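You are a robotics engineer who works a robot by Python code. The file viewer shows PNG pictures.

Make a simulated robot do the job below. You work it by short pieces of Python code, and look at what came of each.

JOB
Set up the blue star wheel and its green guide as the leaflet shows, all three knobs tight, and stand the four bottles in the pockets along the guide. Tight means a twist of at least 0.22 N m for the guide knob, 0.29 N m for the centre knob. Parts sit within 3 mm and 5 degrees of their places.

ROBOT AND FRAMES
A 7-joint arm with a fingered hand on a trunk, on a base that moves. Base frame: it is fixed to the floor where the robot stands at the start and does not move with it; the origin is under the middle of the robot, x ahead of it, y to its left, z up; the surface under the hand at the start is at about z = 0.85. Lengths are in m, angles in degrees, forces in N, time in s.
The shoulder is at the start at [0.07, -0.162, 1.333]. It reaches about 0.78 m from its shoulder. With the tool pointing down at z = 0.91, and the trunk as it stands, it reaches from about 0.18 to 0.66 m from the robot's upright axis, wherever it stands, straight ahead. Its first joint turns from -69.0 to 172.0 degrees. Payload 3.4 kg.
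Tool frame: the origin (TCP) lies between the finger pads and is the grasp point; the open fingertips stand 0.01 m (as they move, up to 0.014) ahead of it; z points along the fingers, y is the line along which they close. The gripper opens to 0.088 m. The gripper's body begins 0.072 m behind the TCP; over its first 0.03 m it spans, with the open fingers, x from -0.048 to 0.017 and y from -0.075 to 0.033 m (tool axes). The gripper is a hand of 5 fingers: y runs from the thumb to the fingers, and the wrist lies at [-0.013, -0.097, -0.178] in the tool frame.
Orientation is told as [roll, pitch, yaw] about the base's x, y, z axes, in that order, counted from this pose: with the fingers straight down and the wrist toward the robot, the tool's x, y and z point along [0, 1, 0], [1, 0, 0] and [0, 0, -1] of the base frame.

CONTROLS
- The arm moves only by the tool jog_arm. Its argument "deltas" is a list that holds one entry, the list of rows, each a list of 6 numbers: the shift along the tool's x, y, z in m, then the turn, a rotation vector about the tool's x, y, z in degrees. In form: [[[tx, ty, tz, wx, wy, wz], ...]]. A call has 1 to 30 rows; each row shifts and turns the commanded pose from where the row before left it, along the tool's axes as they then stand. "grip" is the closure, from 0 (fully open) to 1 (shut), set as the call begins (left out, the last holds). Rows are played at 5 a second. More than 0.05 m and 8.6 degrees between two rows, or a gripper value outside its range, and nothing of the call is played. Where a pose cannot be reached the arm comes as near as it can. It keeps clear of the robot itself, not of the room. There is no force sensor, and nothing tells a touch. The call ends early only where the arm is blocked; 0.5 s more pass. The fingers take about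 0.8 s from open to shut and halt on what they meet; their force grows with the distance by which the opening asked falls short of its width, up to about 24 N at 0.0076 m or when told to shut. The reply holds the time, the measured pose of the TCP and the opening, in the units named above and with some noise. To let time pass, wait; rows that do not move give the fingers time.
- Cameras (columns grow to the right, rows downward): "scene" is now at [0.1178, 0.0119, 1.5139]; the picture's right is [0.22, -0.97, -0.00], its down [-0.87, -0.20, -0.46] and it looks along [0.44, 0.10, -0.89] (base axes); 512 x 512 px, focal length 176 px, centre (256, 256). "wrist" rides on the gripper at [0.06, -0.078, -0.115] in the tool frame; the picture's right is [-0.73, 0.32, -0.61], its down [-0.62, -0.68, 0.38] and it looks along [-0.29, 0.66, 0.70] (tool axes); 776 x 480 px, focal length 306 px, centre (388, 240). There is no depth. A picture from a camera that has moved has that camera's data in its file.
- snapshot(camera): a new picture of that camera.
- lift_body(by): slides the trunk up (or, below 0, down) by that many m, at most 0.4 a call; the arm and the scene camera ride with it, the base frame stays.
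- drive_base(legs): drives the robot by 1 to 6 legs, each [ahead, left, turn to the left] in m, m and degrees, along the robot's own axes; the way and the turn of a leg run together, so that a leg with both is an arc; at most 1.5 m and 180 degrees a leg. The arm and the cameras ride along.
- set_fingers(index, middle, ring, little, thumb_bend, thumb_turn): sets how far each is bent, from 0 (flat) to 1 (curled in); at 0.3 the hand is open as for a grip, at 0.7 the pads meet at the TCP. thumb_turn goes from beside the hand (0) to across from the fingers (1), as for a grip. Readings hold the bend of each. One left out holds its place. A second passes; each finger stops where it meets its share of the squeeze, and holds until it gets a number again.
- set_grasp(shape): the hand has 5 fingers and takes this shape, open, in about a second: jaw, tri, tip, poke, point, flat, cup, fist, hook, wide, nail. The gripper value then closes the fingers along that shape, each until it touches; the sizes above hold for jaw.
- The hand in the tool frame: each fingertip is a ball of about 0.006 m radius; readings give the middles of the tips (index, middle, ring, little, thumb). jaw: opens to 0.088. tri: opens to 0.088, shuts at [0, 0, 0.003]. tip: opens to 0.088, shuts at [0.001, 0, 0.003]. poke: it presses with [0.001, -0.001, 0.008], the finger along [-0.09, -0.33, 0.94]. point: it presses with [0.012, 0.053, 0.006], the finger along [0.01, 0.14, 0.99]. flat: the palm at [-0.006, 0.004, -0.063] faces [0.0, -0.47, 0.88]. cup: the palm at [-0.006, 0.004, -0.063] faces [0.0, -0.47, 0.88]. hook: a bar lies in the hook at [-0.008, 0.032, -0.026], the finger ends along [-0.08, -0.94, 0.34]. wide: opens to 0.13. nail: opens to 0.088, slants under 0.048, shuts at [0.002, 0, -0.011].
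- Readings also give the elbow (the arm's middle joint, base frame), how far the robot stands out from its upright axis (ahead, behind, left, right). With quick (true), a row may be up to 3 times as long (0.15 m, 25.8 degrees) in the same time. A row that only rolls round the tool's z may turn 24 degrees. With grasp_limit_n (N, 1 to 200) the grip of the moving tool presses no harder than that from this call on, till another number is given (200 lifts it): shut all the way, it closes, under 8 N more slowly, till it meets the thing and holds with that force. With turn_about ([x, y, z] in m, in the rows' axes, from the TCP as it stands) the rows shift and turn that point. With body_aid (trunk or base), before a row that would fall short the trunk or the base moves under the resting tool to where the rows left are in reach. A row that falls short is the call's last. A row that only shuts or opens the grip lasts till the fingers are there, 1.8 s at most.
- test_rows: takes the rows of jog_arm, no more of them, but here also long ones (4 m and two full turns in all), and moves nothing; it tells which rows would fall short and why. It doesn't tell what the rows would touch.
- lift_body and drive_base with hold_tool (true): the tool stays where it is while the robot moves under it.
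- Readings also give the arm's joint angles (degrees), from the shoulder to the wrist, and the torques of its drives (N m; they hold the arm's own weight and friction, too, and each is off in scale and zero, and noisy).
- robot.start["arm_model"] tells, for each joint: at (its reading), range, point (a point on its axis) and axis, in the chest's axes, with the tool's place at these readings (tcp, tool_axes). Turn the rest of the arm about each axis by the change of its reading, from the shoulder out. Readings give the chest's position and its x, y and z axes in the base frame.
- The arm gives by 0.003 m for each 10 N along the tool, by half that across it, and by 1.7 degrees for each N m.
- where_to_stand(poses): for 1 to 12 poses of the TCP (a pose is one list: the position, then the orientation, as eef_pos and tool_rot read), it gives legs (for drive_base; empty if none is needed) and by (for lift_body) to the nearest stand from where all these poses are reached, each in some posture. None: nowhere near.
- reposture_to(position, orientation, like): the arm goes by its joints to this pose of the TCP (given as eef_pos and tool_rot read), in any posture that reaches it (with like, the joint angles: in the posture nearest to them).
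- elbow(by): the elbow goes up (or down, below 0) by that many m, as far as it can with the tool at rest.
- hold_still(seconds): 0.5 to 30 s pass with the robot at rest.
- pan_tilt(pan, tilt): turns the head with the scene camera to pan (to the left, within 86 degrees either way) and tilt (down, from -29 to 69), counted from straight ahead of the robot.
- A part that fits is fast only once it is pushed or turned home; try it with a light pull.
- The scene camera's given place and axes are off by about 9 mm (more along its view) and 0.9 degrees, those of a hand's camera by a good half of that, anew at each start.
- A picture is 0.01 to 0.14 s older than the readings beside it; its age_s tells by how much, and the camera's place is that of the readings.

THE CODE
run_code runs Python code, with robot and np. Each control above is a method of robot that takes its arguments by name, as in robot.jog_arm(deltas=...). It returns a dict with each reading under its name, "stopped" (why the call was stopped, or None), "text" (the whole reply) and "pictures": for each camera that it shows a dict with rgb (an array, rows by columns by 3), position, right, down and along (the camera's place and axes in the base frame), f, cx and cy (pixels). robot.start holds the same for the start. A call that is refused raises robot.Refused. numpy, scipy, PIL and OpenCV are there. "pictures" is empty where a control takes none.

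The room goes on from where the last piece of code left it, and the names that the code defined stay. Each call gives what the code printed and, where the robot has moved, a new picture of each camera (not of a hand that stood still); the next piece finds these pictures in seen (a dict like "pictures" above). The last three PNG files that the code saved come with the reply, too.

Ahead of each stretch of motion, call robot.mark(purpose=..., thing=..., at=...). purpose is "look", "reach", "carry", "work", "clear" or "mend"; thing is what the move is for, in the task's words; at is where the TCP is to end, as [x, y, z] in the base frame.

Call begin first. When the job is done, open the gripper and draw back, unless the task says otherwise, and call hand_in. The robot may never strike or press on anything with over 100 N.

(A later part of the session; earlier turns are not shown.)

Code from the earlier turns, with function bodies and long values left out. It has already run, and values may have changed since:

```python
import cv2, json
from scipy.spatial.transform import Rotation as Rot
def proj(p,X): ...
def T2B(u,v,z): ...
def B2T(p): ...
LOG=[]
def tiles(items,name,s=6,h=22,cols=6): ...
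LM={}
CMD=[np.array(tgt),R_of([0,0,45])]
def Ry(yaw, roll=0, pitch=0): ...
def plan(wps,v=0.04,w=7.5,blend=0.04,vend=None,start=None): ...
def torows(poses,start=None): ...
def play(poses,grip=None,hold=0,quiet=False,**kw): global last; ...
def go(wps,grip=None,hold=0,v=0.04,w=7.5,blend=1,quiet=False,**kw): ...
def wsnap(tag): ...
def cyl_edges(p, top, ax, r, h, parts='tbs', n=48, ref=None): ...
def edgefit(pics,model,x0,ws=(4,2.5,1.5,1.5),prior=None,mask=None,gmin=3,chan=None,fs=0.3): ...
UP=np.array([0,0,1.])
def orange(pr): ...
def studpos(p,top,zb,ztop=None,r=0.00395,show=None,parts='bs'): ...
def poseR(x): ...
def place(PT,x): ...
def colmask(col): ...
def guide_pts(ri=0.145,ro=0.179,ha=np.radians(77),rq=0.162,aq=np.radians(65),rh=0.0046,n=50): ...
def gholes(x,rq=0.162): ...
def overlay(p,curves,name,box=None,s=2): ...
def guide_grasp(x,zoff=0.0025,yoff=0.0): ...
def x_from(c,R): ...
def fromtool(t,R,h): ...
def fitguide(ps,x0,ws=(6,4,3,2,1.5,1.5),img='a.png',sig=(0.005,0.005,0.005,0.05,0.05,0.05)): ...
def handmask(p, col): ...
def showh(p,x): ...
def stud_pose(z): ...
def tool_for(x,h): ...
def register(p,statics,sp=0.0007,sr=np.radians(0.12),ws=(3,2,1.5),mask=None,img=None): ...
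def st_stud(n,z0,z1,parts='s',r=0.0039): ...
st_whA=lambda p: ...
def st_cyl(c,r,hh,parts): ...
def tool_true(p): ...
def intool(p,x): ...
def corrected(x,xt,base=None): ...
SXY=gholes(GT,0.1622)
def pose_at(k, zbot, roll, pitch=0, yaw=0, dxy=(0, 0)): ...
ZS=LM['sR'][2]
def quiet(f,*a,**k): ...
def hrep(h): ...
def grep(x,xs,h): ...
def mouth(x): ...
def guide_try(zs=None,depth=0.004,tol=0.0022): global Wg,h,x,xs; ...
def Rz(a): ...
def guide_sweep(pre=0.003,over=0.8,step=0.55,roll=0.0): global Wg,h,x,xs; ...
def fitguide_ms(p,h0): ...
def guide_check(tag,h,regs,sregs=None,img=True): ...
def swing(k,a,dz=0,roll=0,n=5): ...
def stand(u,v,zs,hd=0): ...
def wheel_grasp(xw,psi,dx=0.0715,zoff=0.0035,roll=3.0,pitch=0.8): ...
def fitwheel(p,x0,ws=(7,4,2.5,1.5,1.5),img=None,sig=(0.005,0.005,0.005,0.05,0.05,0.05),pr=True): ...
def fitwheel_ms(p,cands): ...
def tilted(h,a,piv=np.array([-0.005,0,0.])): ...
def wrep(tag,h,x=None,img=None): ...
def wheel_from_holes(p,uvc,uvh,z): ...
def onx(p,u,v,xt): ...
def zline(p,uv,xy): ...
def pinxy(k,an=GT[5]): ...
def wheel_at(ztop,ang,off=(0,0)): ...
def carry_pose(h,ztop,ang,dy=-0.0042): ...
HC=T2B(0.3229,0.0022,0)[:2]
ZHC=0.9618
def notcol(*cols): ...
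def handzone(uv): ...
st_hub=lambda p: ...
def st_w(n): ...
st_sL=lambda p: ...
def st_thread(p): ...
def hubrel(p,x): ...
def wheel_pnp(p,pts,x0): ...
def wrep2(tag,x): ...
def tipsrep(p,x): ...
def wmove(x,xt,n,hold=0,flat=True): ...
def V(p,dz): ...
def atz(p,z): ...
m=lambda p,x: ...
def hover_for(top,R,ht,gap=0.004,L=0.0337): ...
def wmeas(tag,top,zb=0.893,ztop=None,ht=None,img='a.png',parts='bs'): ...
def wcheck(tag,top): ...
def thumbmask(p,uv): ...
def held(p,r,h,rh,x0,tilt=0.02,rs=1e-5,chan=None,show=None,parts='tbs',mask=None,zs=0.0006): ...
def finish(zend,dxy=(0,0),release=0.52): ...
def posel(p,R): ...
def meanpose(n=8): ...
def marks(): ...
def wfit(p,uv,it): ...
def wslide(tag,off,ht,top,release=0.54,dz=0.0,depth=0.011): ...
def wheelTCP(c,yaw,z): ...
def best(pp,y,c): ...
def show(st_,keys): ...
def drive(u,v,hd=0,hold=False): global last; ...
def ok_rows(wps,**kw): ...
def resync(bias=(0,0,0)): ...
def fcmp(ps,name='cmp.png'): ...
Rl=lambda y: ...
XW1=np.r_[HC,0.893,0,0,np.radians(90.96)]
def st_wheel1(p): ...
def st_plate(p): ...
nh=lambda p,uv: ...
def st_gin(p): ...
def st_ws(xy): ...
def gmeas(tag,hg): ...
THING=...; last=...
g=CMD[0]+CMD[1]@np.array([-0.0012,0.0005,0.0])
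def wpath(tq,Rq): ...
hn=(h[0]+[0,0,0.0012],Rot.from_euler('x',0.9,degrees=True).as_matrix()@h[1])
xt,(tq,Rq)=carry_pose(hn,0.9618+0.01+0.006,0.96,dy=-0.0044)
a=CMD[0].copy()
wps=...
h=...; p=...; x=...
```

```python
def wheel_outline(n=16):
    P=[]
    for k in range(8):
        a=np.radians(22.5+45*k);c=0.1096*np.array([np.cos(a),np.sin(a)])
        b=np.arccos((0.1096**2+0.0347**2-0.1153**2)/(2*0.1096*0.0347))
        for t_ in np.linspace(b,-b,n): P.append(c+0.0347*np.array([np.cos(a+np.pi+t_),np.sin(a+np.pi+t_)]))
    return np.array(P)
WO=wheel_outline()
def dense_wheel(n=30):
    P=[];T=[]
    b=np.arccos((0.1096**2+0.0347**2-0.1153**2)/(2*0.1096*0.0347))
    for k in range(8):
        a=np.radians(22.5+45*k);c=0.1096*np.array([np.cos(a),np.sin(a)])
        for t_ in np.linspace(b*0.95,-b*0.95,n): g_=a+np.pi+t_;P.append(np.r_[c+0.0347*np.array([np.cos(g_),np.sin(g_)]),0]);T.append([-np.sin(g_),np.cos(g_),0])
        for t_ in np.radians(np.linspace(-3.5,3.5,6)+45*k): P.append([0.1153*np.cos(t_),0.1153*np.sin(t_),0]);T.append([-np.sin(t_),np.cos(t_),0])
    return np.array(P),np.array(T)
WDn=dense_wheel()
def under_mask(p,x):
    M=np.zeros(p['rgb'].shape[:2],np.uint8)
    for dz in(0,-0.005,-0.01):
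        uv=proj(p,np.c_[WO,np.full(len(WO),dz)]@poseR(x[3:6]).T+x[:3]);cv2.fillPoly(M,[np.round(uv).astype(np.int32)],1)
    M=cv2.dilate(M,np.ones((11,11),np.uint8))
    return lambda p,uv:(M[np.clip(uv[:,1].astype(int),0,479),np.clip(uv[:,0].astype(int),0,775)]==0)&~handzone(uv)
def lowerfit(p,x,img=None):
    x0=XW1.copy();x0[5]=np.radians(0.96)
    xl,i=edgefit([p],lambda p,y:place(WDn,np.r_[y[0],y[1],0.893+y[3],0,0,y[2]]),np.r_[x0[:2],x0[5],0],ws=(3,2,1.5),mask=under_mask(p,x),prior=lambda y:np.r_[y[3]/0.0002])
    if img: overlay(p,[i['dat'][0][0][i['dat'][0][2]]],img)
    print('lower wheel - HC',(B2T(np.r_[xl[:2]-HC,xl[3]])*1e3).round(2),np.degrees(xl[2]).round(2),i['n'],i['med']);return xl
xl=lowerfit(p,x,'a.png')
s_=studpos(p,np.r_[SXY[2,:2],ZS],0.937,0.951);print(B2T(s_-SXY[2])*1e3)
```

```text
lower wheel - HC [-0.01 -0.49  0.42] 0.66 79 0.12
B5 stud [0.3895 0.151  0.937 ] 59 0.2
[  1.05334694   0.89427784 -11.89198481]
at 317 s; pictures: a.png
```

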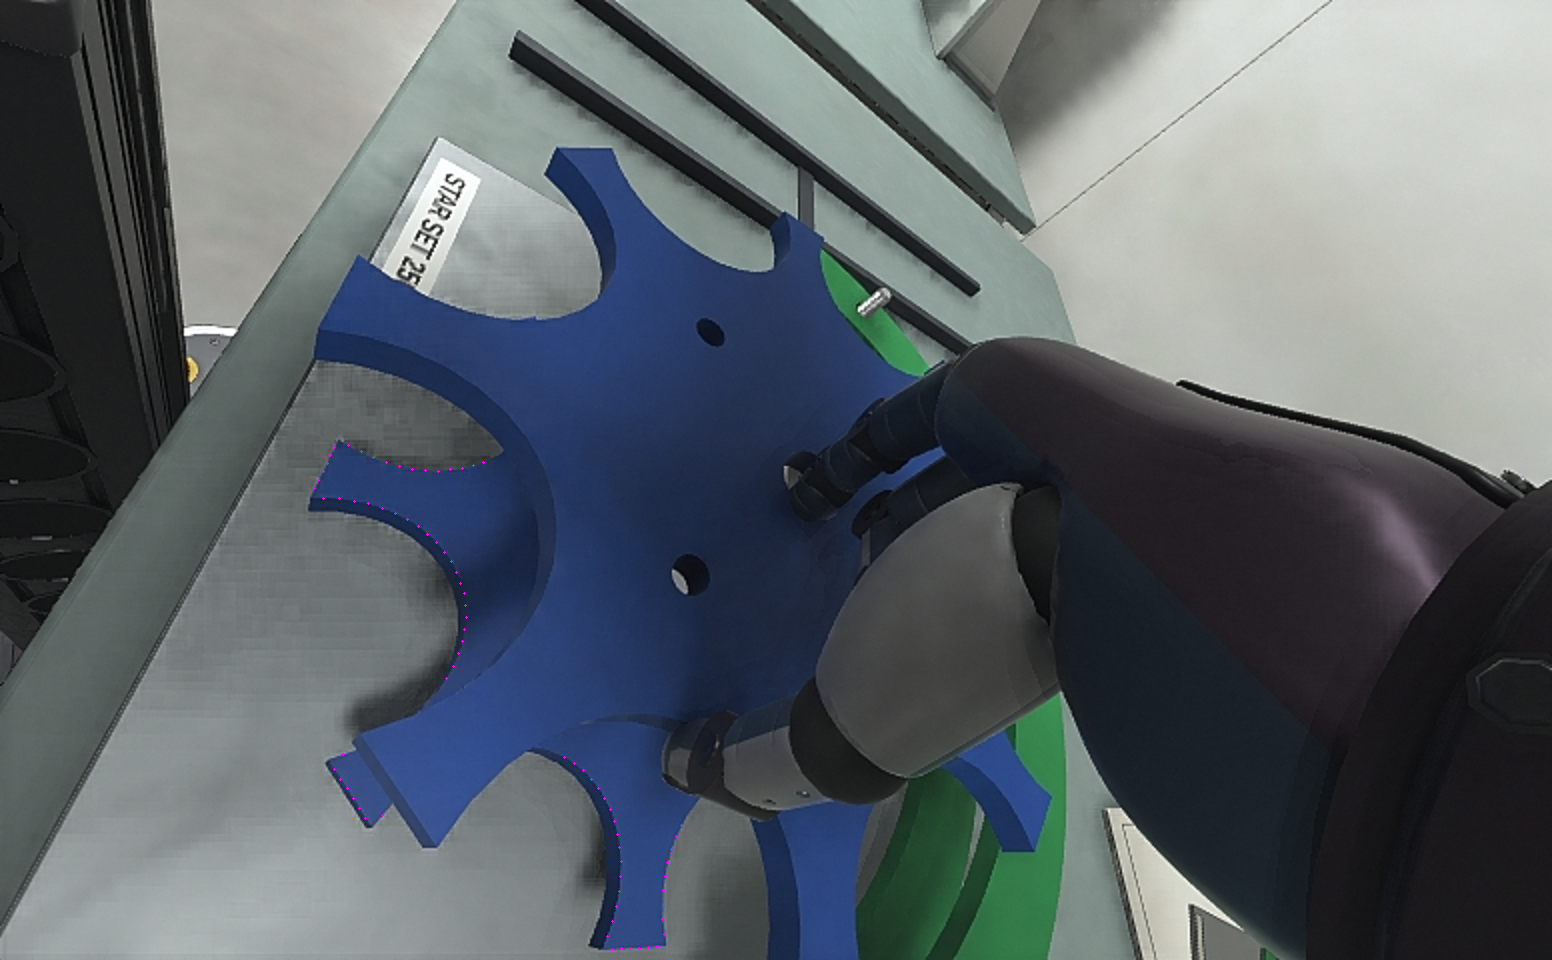

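```python
def wB(tag,h,x=None,img=None):
    p=wsnap(tag);t,R=tool_true(p);c=[fromtool(t,R,h)]+([x] if x is not None else [])
    c+=[c[0]+[0,0,dz,0,0,0] for dz in(0.003,-0.003)]
    x,n=fitwheel_ms(p,c);x,n=fitwheel(p,x,ws=(2,1.5),img=img);h=intool(p,x);xl=lowerfit(p,x)
    ref=np.r_[(xl[:2]+HC)/2+T2B(0,0.0002,0)[:2],x[2]];Y=Ry(68.46)
    print('in tool',(h[0]*1e3).round(1),np.degrees(h[1][:2,2]).round(2),'centre-hub (x,y)',(Y.T@(x[:3]-ref)*1e3).round(1)[:2],'top',round(x[2],4),'angle',np.degrees(x[5]).round(2),np.round(np.array(last['fingertips'])[[0,4]]*1e3,1).tolist())
    return p,x,h
Y=Ry(68.46)
xt=wheel_at(0.9745,0.9);xt[:3]+=Y[:,1]*-0.0045;b=(CMD[0].copy(),CMD[1].copy());A=corrected(x,xt,b);print(B2T(A[0]-b[0])*1e3)
go([(A[0],A[1],0.003),(V(A[0],-0.011),A[1])],v=0.005)
p,x,h=wB('B6',h)
```

```text
[ 1.1665548  -0.14473625 -3.73739739]
t 319.0 stop None T [ 0.306  -0.041   0.9645] err mm [-0.8  0.5  0.5] rot [0.4, -1.6, 83.1] w 0.0579 q [26.3, 118.5, -121.1, 130.9, 47.1, 27.1, -19.7] tq [-1.91, 8.38, 0.38, 1.7, -0.12, 0.78, 0.01]
wheel [ 0.3221 -0.002   0.9637] [-0.16  0.13  0.24] 112 93 0.19 sd [0.04 0.06 0.06] [0.04 0.05 0.03]
lower wheel - HC [ 0.29 -0.04  0.37] 0.75 84 0.14
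in tool [-0.5 42.2  2.5] [0.32 1.81] centre-hub (x,y) [-0.7 -4.4] top 0.9637 angle 0.24 [[0.3, 33.9, 4.1], [0.1, -35.7, 1.9]]
at 319 s; pictures: scene, wrist
```

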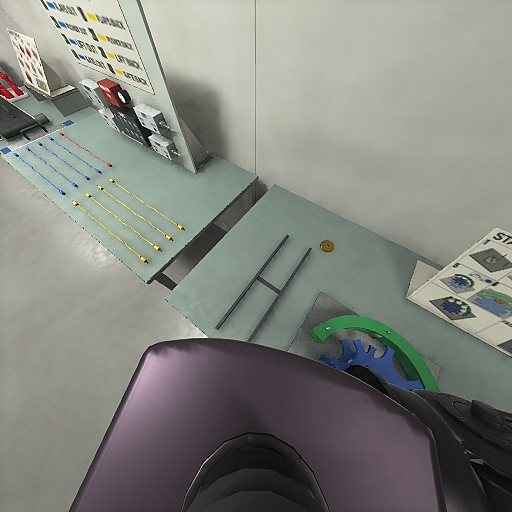

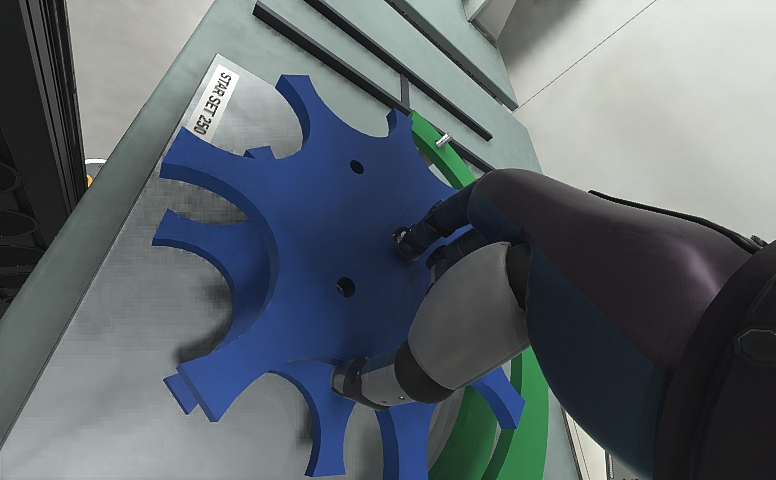

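```python
xt=wheel_at(0.9512,0.75);xt[:3]+=Y[:,1]*-0.0045+Y[:,0]*-0.0002;A=corrected(x,xt);print(B2T(A[0]-CMD[0])*1e3)
go([A],v=0.004)
p,x,h=wB('B7',h)
```

```text
[ -0.29436271  -0.17199694 -12.63586172]
t 320.4 stop None T [ 0.3047 -0.0422  0.9525] err mm [-1.9 -0.5  1.1] rot [0.2, -2.1, 83.5] w 0.0584 q [28.6, 116.1, -123.5, 129.1, 48.2, 27.4, -21.6] tq [-1.33, 7.68, 0.59, 2.38, 0.01, 0.79, 0.1]
wheel [ 0.3216 -0.0037  0.9519] [0.71 0.1  0.43] 115 93 0.19 sd [0.04 0.06 0.06] [0.04 0.05 0.03]
lower wheel - HC [ 0.73 -0.85 -0.5 ] 0.66 86 0.11
in tool [-0.9 42.   2. ] [-0.14  1.49] centre-hub (x,y) [-0.6 -5.8] top 0.9519 angle 0.43 [[-1.1, 33.9, 2.9], [-1.0, -36.2, 3.7]]
at 320 s; pictures: scene, wrist
```

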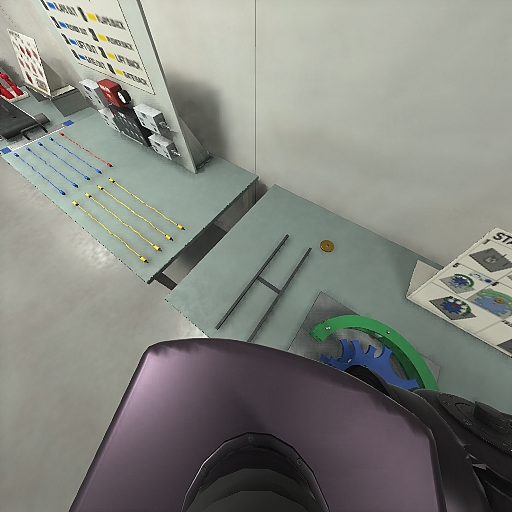

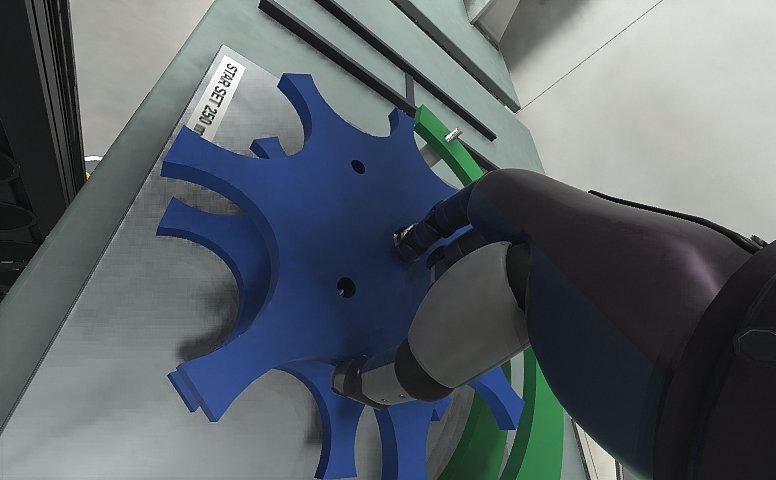

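```python
def tiltpath(loc,ang,n,dz=0,axis='x'):
    p0,R0=CMD[0].copy(),CMD[1].copy();piv=p0+R0@loc;P=[]
    for j in range(1,n+1):
        f=j/n;f=0.5*f+0.5*f*f*(3-2*f);Rj=R0@Rot.from_euler(axis,ang*f,degrees=True).as_matrix()
        P.append((piv-Rj@loc+[0,0,dz*max(0,2*f-1)],Rj))
    return P
P=tiltpath(np.array([0,-0.0384,0.005]),-21,5,dz=-0.0015)
Pn=P+[(P[-1][0]+Y[:,1]*0.009,P[-1][1])]
t_=robot.test_rows(deltas=[torows(Pn)])['text'];print(t_)
if t_.startswith('every'):
    robot.mark(purpose='work',thing=THING,at=list(Pn[-1][0]))
    play([tuple(CMD)]*2+P,grip=0.29)
    p,x,h=wB('B8',h,x,img='a.png');tipsrep(p,x)
```

```text
every row is in reach
fingertips at the last pose, as now bent (base frame): [[0.311, 0.076, 0.974], [0.311, 0.022, 1.008], [0.324, 0.016, 1.013], [0.334, 0.013, 1.016], [0.302, 0.012, 0.947]]
t 322.5 stop None T [ 0.3032 -0.0456  0.9633] err mm [-1.6  0.6  0.1] rot [0.7, -22.8, 83.4] w 0.0677 q [27.9, 107.0, -132.6, 112.9, 39.8, 61.5, -16.6] tq [-1.95, 9.14, -0.25, 1.26, -0.12, 0.66, -0.01]
wheel [ 0.3213 -0.0023  0.9518] [-0.05  0.06  0.24] 125 115 0.12 sd [0.04 0.09 0.05] [0.04 0.04 0.04]
lower wheel - HC [-0.1  -0.02 -0.07] 0.69 74 0.11
in tool [-0.9 38.5 28.7] [ 0.56 22.3 ] centre-hub (x,y) [-0.2 -4.9] top 0.9518 angle 0.24 [[-0.7, 37.1, 4.3], [0.1, -37.0, 3.4]]
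tips in wheel frame [[-3.9, -10.0, 22.0], [-17.6, -65.3, 55.5], [-7.0, -74.1, 60.1], [1.2, -80.4, 63.8], [-30.1, -73.4, -6.0]]
at 323 s; pictures: scene, wrist, a.png
```

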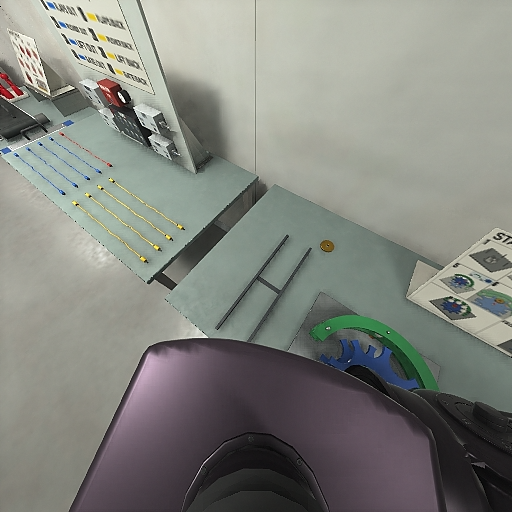

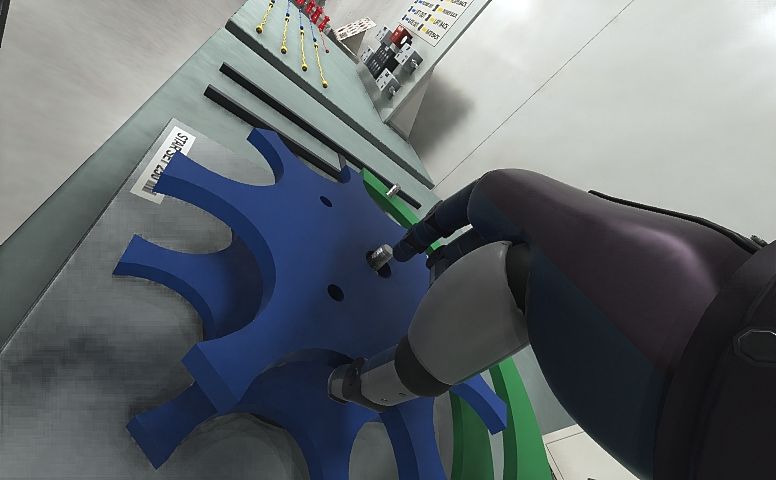

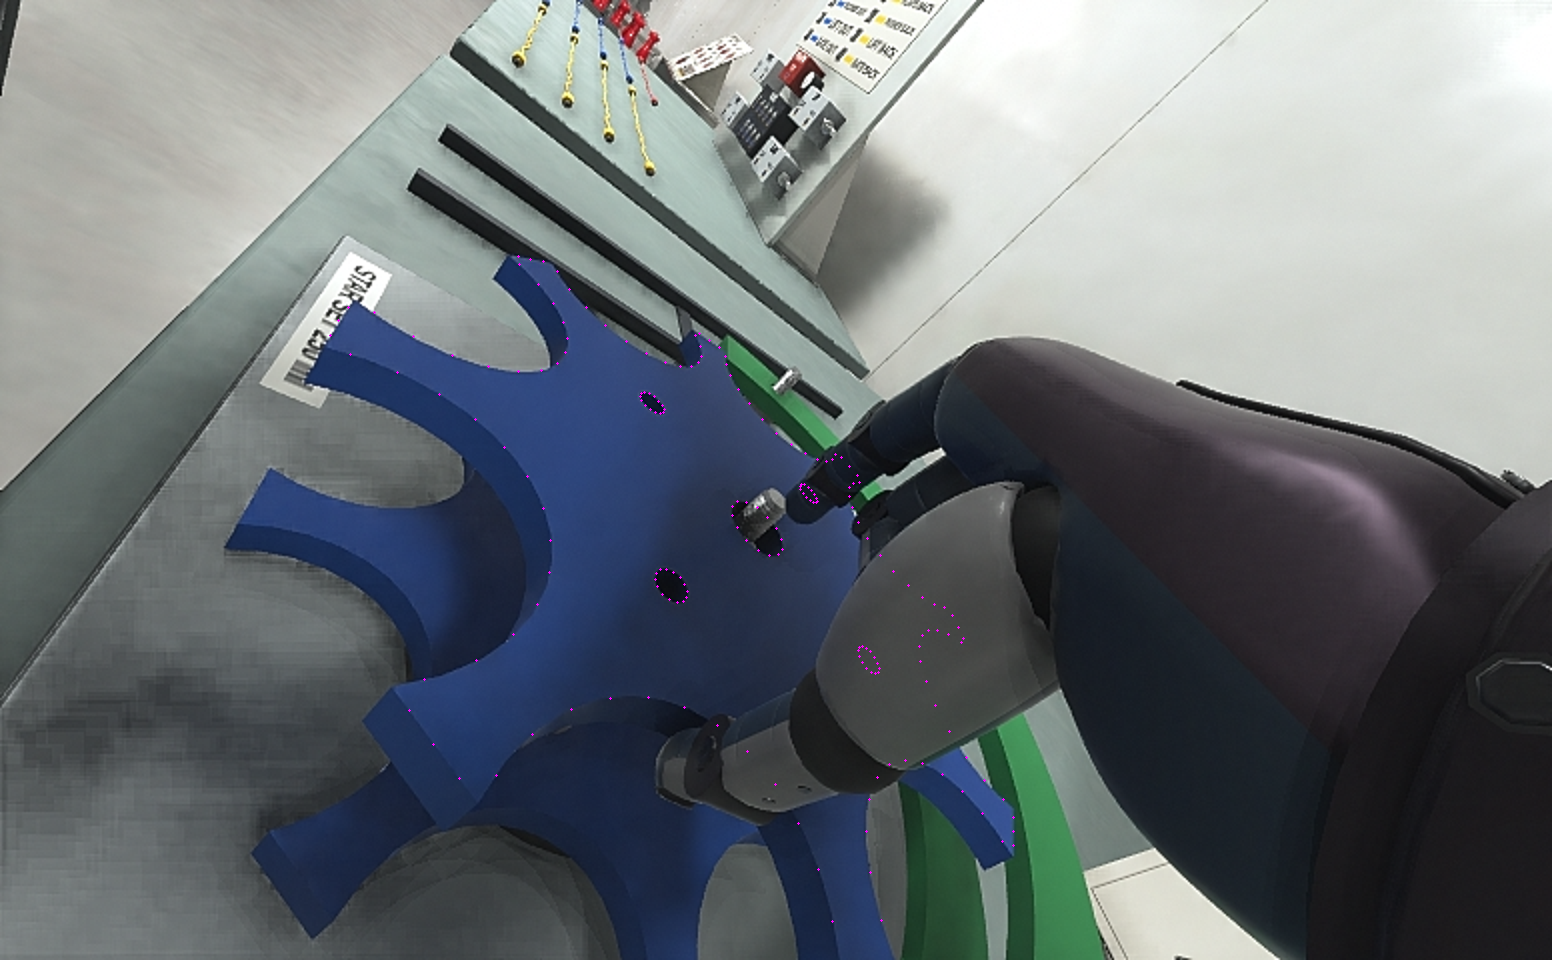

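```python
e=CMD[0]+Y[:,1]*0.0058+Y[:,0]*-0.0005+[0,0,0.0015]
play([(CMD[0]+(e-CMD[0])*f,CMD[1]) for f in(0.25,0.5,0.75,1)])
p=wsnap('B9');c=[x+np.r_[Y[:,1]*0.0045,0,0,0]+[0,0,dz,tu,tv,0] for dz in(0,-0.005,-0.01,-0.0146) for tu,tv in((0,0),(-0.05,0.02),(-0.1,0.04))]
x,n=fitwheel_ms(p,c);x,n=fitwheel(p,x,ws=(2,1.5),img='a.png');tipsrep(p,x)
```

```text
t 323.8 stop None T [ 0.3055 -0.0403  0.966 ] err mm [-2.   0.6  1.3] rot [0.6, -22.7, 83.3] w 0.0625 q [24.6, 107.0, -129.5, 114.3, 41.0, 61.0, -17.6] tq [-1.94, 8.84, -0.57, 1.03, -0.18, 0.64, 0.03]
wheel [0.3218 0.0032 0.9379] [-0.   -0.02  1.45] 129 105 0.13 sd [0.04 0.08 0.05] [0.04 0.04 0.04]
tips in wheel frame [[-2.8, -10.4, 37.3], [-18.7, -64.6, 66.0], [-8.0, -74.1, 72.9], [0.3, -80.4, 76.2], [-30.9, -74.9, 10.9]]
at 324 s; pictures: scene, wrist, a.png
```

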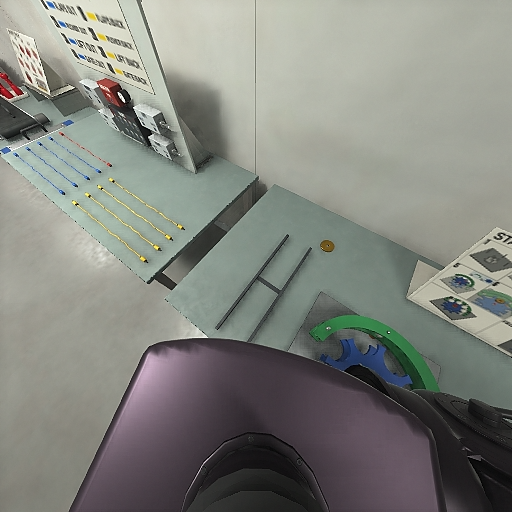

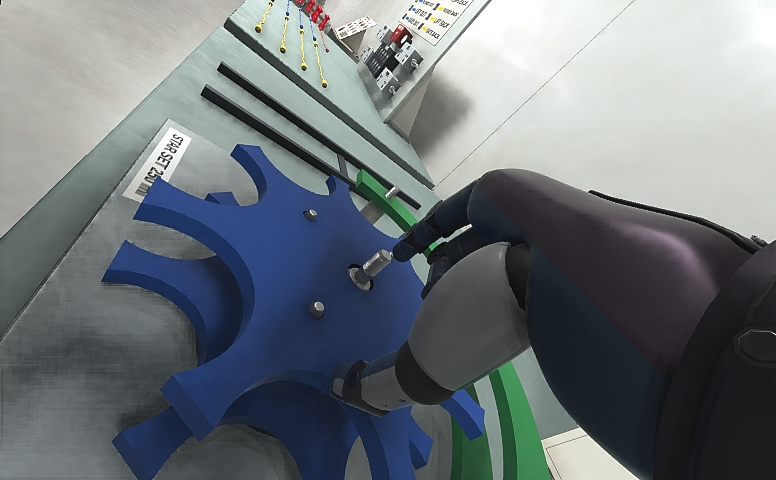

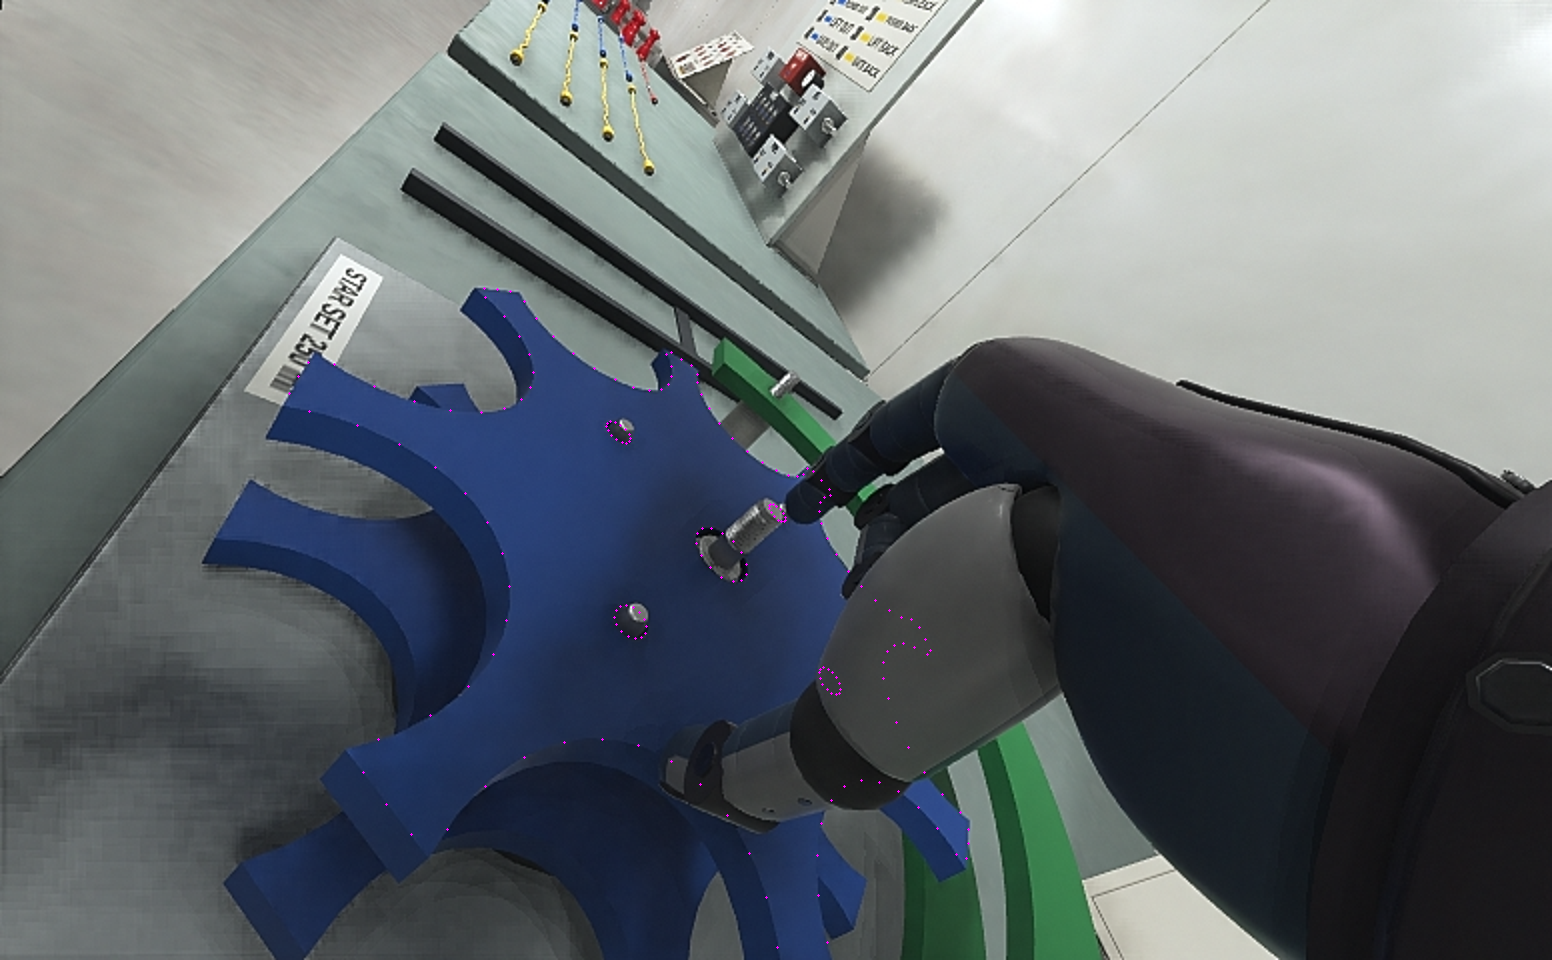

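```python
ps=[q for q in LOG if q['tag'] in('w3a','w3h','w3i','B1') and q['cam']=='wrist'][:3]
def mw(p,x): return cyl_edges(p,np.r_[x[0],x[1],0.8497+x[3]],UP,x[2],x[3],'tbh',n=72,ref=x[4])
it=[]
for q in ps:
    xx,i=edgefit(q,mw,np.r_[LM['wash'][:2],0.028,0.007,0.0055],ws=(3,2,1.5,1));print(q['tag'],B2T(np.r_[xx[:2],0]).round(4),(xx[2:]*1e3).round(2),i['n'],i['med'])
    it.append((q,proj(q,np.r_[xx[:2],0.855]),[proj(q,mw(q,xx)[0])],q['tag']))
tiles(it,'a.png',h=30,s=8)
```

```text
w3a [0.7063 0.2728 0.    ] [27.89  6.63  5.54] 141 0.11
w3h [0.7062 0.2712 0.    ] [27.96  6.64  5.06] 144 0.1
w3i [0.7052 0.2703 0.    ] [27.76  6.78  5.01] 142 0.1
at 324 s; pictures: a.png
```

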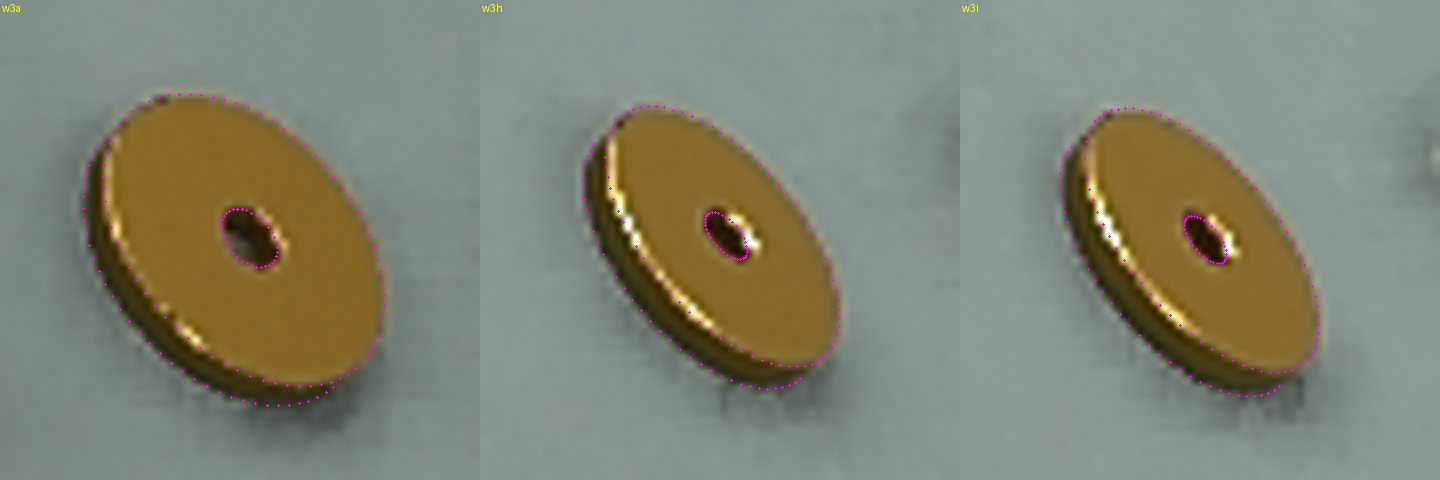

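```python
WA=T2B(0.706,0.2713,0.8570);R=Ry(70);a=CMD[0].copy();hv=V(WA,0.024)
wps=[(V(a,0.025),None,0.018),(atz(0.8*a+0.2*hv,1.0)+T2B(0.02,-0.02,0),Ry(69,0,-12)),(atz(0.45*a+0.55*hv,0.985),R),(atz(0.06*a+0.94*hv,0.91),R),(hv,R,0.025)]
print(posel(*CMD),posel(hv,Ry(69,0,-12)))
THING='brass washer'
if ok_rows(wps):
    robot.mark(purpose='reach',thing=THING,at=list(V(WA,0.003)))
    go(wps,v=0.045)
    last=robot.set_grasp(shape='tri')
    p=wsnap('Wa1');xx,i=edgefit(p,mw,np.r_[WA[:2],0.028,0.0067,0.0053],ws=(5,3,2,1.5,1));print(B2T(np.r_[xx[:2],0]).round(4),(xx[2:]*1e3).round(2),i['n'],i['med'])
    tiles([(p,proj(p,np.r_[xx[:2],0.855]),[proj(p,mw(p,xx)[0])],'')],'a.png',h=75,s=6)
```

```text
[0.3075687894615604, 0.03998718689475013, 0.9646867187806346, 0.42127342567820075, -22.945274637931703, 83.37581092370989] [0.6117260264237683, 0.44478192251460386, 0.881, 0.0, -11.999999999999991, 84.0]
t 328.5 stop None T [0.7048 0.2722 0.8802] err mm [-1.2  0.9 -0.8] rot [0.0, 0.1, 84.7] w 0.0625 q [35.9, 34.4, -37.8, 70.7, 67.2, -56.0, -36.9] tq [9.36, 4.34, 3.88, 3.86, 0.25, 0.5, 0.0]
[0.7077 0.2721 0.    ] [28.    6.65  5.83] 118 0.1
at 329 s; pictures: scene, wrist, a.png
```

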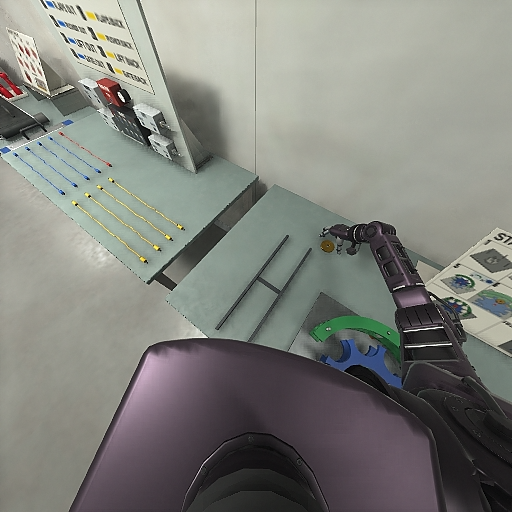

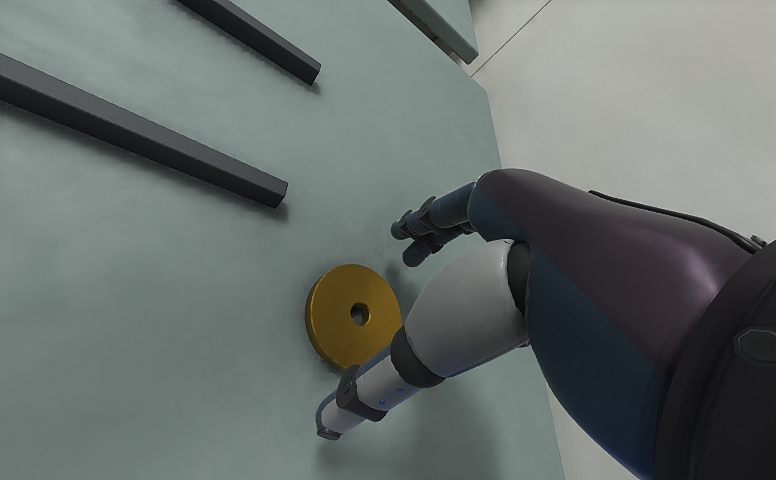

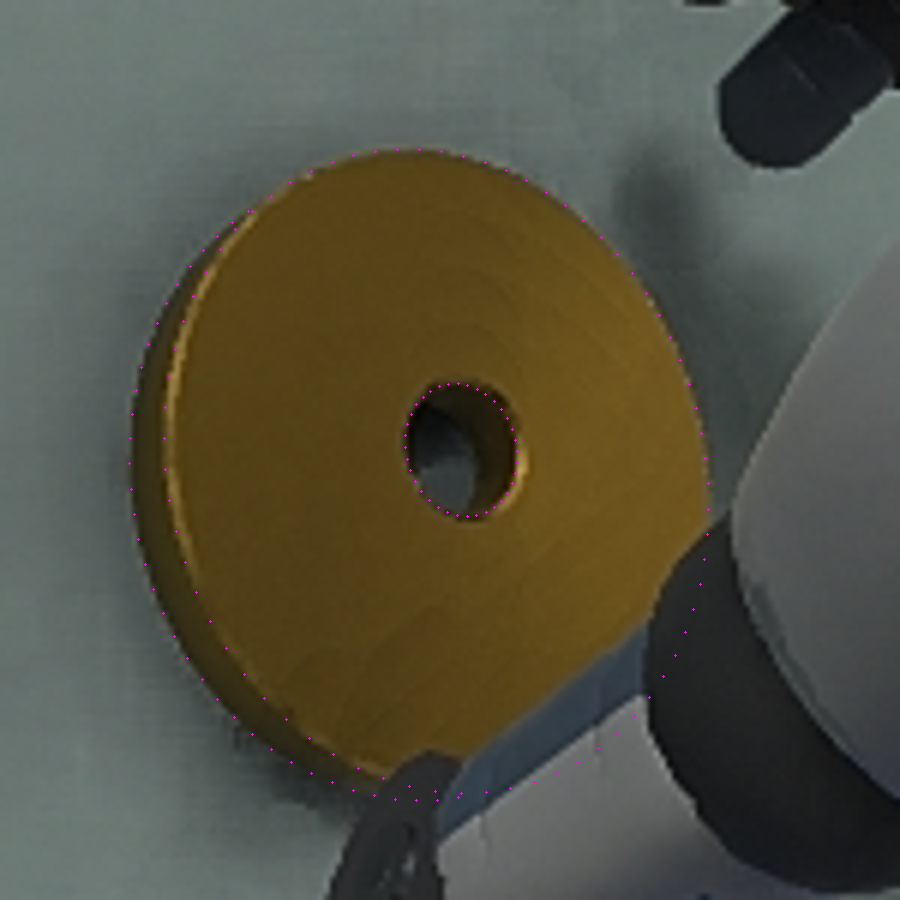

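```python
def wafit(p,c0,ax0=(0,0),zs=0.003,ts=0.03,img='a.png',mask=None):
    t,R=tool_true(p)
    m=lambda p,x:cyl_edges(p,x[:3],np.array([x[3],x[4],1]),0.028,0.00665,'tbh',n=96,ref=0.0058)
    x0=np.r_[c0,ax0]
    def mk(p,uv):
        f=p['rgb'].astype(float);M=((f[...,0]>1.8*f[...,2])&(f[...,0]>f[...,1])&(f[...,0]>25)).astype(np.uint8);M=cv2.dilate(M,np.ones((5,5),np.uint8))
        return M[np.clip(uv[:,1].astype(int),0,479),np.clip(uv[:,0].astype(int),0,775)]>0
    x,i=edgefit(p,m,x0,ws=(5,3,2,1.5,1),prior=lambda y:np.r_[(y[2]-x0[2])/zs,(y[3:5]-x0[3:5])/ts],mask=mk)
    ax=np.array([x[3],x[4],1]);ax/=np.linalg.norm(ax)
    print(p['tag'],'washer',B2T(x[:3]).round(4),'tilt',np.degrees(B2T(ax)[:2]).round(1),'in tool',(R.T@(x[:3]-t)*1e3).round(1),i['n'],i['med'],(i['sd'][:3]*1e3).round(2))
    if img:tiles([(p,proj(p,x[:3]),[proj(p,m(p,x)[0])],'')],img,h=90,s=5)
    return x[:3],ax,R.T@(x[:3]-t)
c,ax,hw=wafit(p,np.r_[xx[:2],0.857],ts=0.002,img=None)
g=CMD[0]+CMD[1]@np.array([hw[0]-0.0002,hw[1]+0.0003,hw[2]-0.0022])
go([(V(g,0.012),None,0.007),(g,None)],v=0.006,grip=0.22,grasp_limit_n=7)
p=wsnap('Wa2');c,ax,hw=wafit(p,c,ts=0.002);print(last['fingertips'])
```

```text
Wa1 washer [0.7078 0.2721 0.8562] tilt [-0.2 -0. ] in tool [-2.   1.3 25. ] 145 0.1 [0.07 0.1  0.19]
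t 330.9 stop None T [0.7084 0.2727 0.86  ] err mm [-0.2  0.7  1.8] rot [-0.3, -0.2, 84.8] w 0.0692 q [35.8, 32.2, -37.8, 65.1, 68.3, -53.4, -41.5] tq [8.02, 3.41, 3.04, 2.44, 0.06, 0.21, -0.02]
Wa2 washer [0.708  0.2728 0.8552] tilt [-0.4 -0. ] in tool [ 0.7 -0.5  3.8] 141 0.1 [0.07 0.1  0.17]
[[0.0073, 0.0401, 0.0031], [-0.0076, 0.0401, 0.0027], [-0.0205, -0.0064, -0.046], [-0.0317, -0.0071, -0.0512], [-0.0003, -0.0419, 0.0027]]
at 331 s; pictures: scene, wrist, a.png
```

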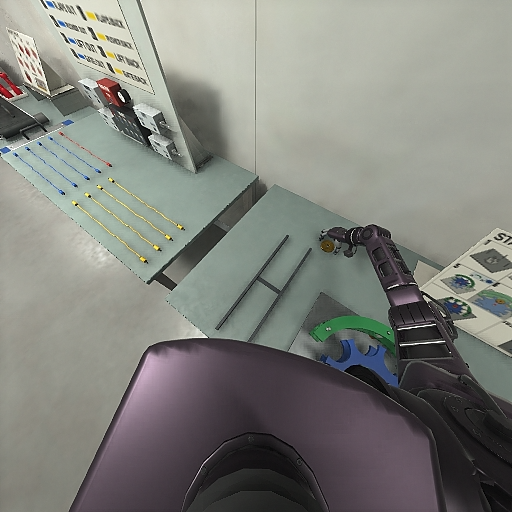

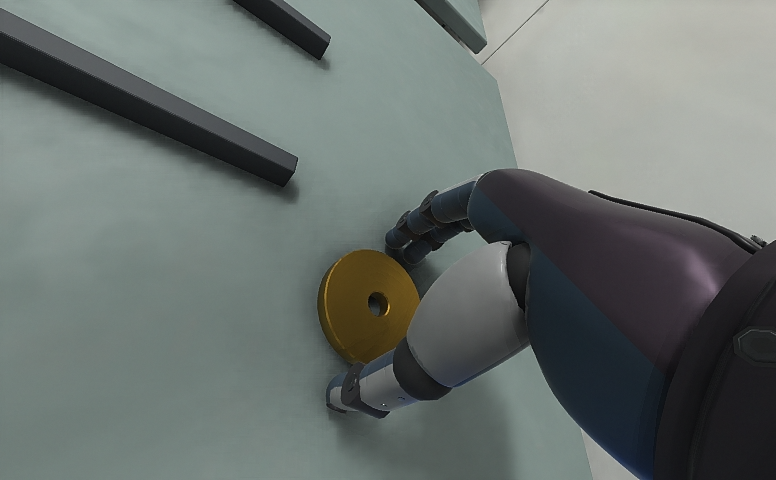

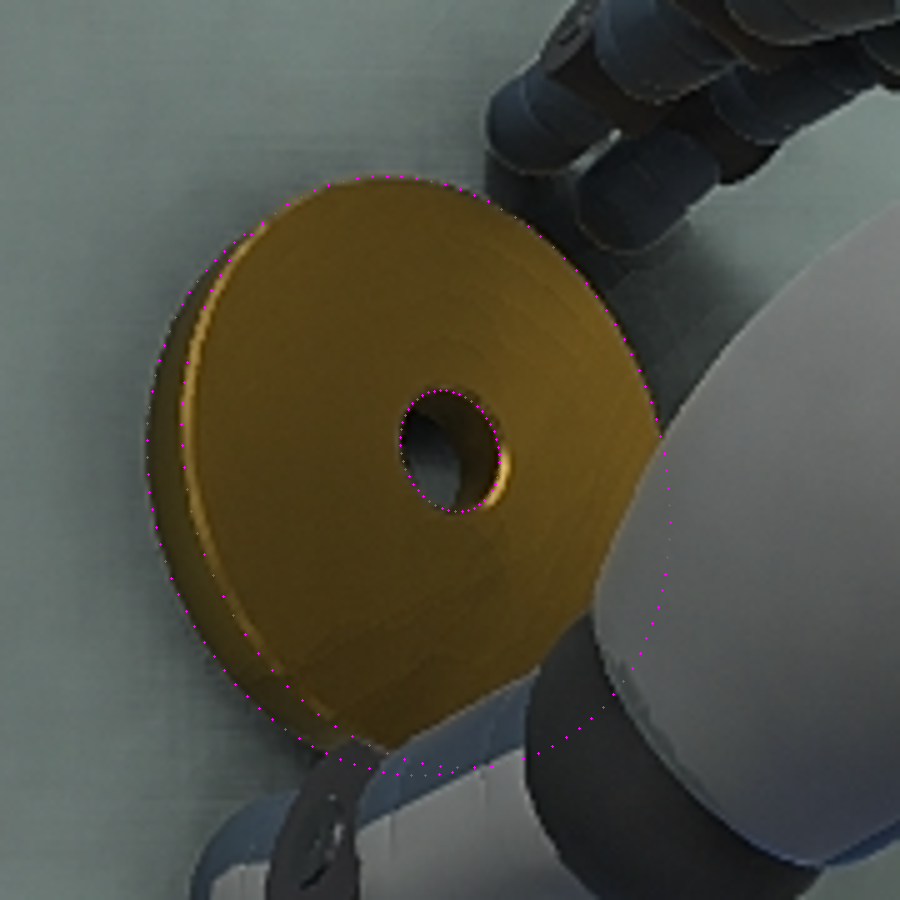

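```python
play([],grip=1,hold=1);print(last['fingertips'],last['bend'])
p=wsnap('Wa3');c,ax,hw=wafit(p,c,img=None)
robot.mark(purpose='carry',thing=THING,at=list(np.r_[HC,0.948]))
a=CMD[0].copy();go([(V(a,0.006),None,0.004),(V(a,0.016),None)],v=0.008);print(last['fingertips'])
p=wsnap('Wa4');t,R=tool_true(p);c,ax,hw=wafit(p,t+R@(hw+[0,0,0.001]))
```

```text
t 331.6 stop None T [0.7083 0.2743 0.8603] err mm [-0.3  2.3  2.1] rot [-0.3, -0.3, 84.8] w 0.0573 q [35.7, 32.2, -37.7, 65.2, 68.3, -53.3, -41.6] tq [7.4, 4.16, 2.56, 2.41, -0.11, -0.08, -0.04]
[[0.007, 0.0318, 0.0038], [-0.0073, 0.0372, 0.003], [-0.0205, -0.0064, -0.046], [-0.0317, -0.0071, -0.0512], [0.0, -0.0356, 0.0034]] [0.46, 0.42, 0.95, 0.96, 0.44, 0.99]
Wa3 washer [0.7084 0.2729 0.8556] tilt [-0.4 -0. ] in tool [ 0.8 -1.2  4. ] 134 0.1 [0.08 0.12 0.2 ]
t 333.1 stop None T [0.7077 0.2731 0.8734] err mm [-1.   1.1 -0.8] rot [-0.1, 0.0, 84.8] w 0.0272 q [36.1, 33.4, -37.7, 68.5, 67.5, -55.2, -38.6] tq [9.51, 4.14, 3.84, 3.91, 0.26, 0.39, 0.06]
[[0.0068, 0.019, 0.0031], [-0.0063, 0.0182, 0.003], [-0.0205, -0.0063, -0.0475], [-0.0292, -0.0069, -0.0517], [-0.0005, -0.0211, 0.0034]]
Wa4 washer [0.6952 0.2655 0.886 ] tilt [-10.7   5.7] in tool [  9.6 -11.1 -13.1] 59 0.36 [0.2  0.16 0.39]
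at 334 s; pictures: scene, wrist, a.png
```

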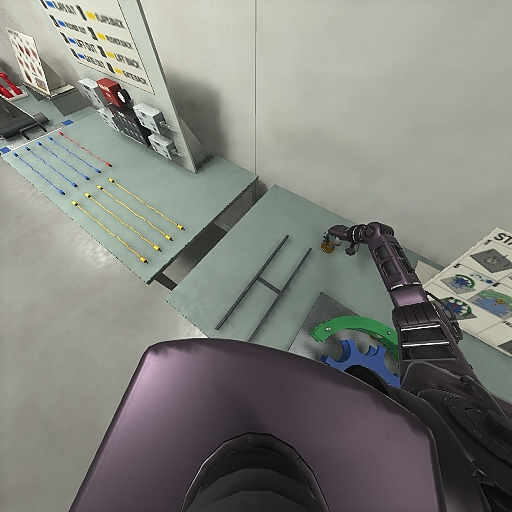

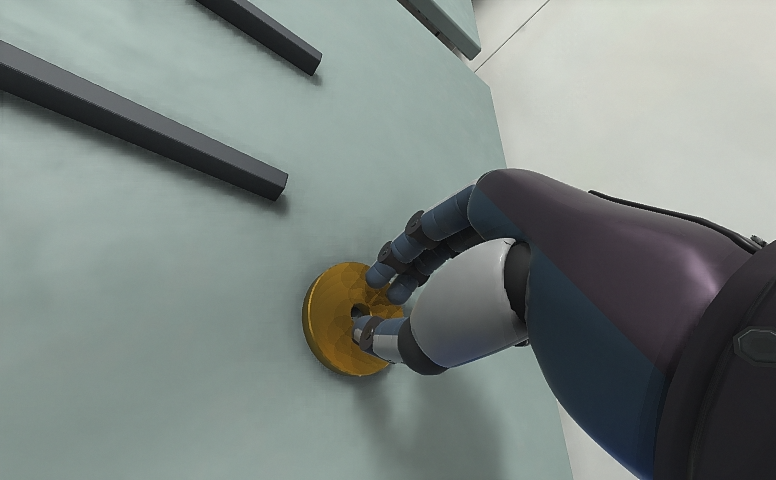

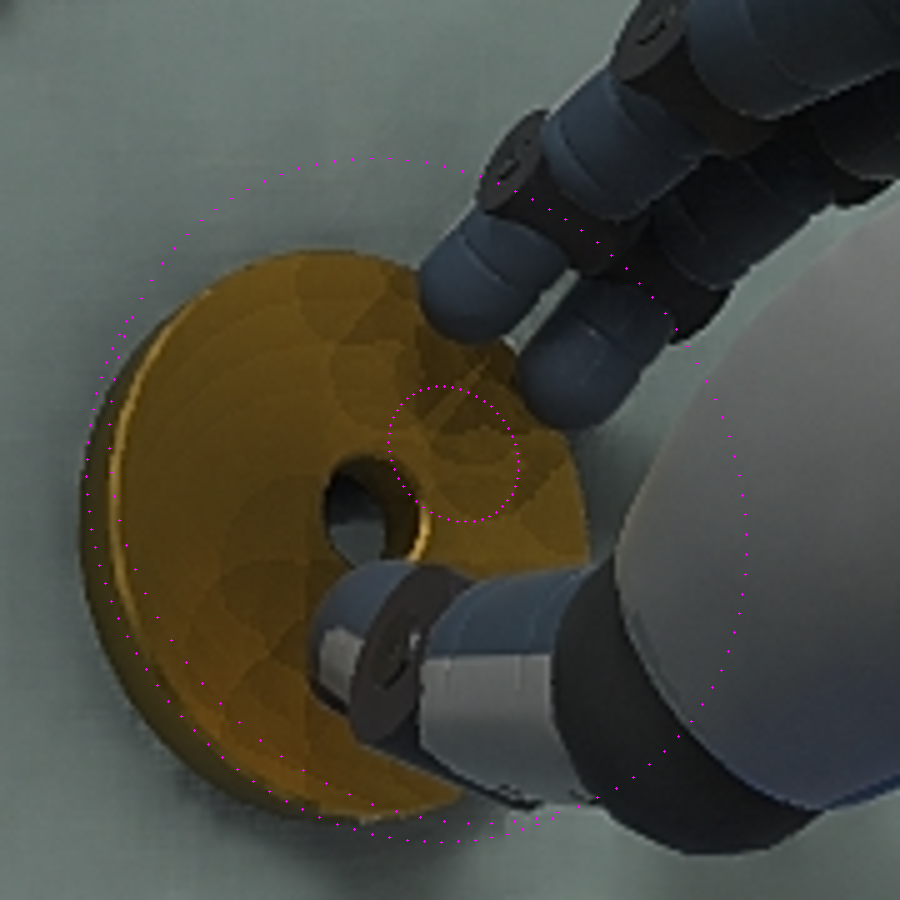

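```python
robot.mark(purpose='mend',thing=THING,at=list(a))
t,R=tool_true(p);c,ax,hw=wafit(p,np.r_[T2B(0.708,0.2728,0.8558)],ts=0.002,img=None)
g=CMD[0]+CMD[1]@np.array([hw[0]-0.0002,hw[1]+0.0005,0]);g[2]=0.8596
play([tuple(CMD)]*2+plan([(g,None)],v=0.005),grip=0.25,grasp_limit_n=11)
p=wsnap('Wa5');c,ax,hw=wafit(p,c,ts=0.002,img=None);print(last['fingertips'])
play([],grip=0.47,hold=5);print(last['fingertips'],last['bend'])
p=wsnap('Wa6');c,ax,hw=wafit(p,c)
```

```text
Wa4 washer [0.7066 0.2703 0.8548] tilt [-0.5 -0. ] in tool [ 0.6 -2.5 18.2] 126 0.15 [0.09 0.15 0.25]
t 335.9 stop None T [0.7061 0.2704 0.8596] err mm [-1.5  0.1 -0. ] rot [-0.1, 0.0, 84.8] w 0.0658 q [35.3, 32.7, -37.6, 66.1, 68.1, -53.7, -40.9] tq [8.54, 3.85, 3.45, 3.45, 0.22, 0.3, -0.03]
Wa5 washer [0.7058 0.27   0.8556] tilt [-0.2 -0.1] in tool [ 0.4 -0.3  4.1] 139 0.12 [0.08 0.1  0.18]
[[0.0082, 0.0386, 0.0038], [-0.0072, 0.0397, 0.0036], [-0.0206, -0.0072, -0.0466], [-0.0292, -0.0069, -0.0517], [-0.0003, -0.0404, 0.0021]]
t 338.2 stop None T [0.7057 0.2703 0.8596] err mm [-1.9 -0.  -0. ] rot [-0.1, 0.0, 84.8] w 0.049 q [35.3, 32.7, -37.7, 66.2, 68.0, -53.7, -40.8] tq [9.03, 4.21, 3.4, 3.5, 0.09, 0.42, -0.03]
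[[0.0072, 0.0301, 0.0036], [-0.0086, 0.0312, 0.0029], [-0.0209, -0.005, -0.054], [-0.0302, -0.0047, -0.0594], [0.0001, -0.0312, 0.0024]] [0.48, 0.48, 1.0, 1.0, 0.48, 1.0]
Wa6 washer [0.7066 0.2705 0.8558] tilt [-0.5  0.4] in tool [-0.6  0.6  3.9] 125 0.11 [0.09 0.14 0.22]
at 338 s; pictures: scene, wrist, a.png
```

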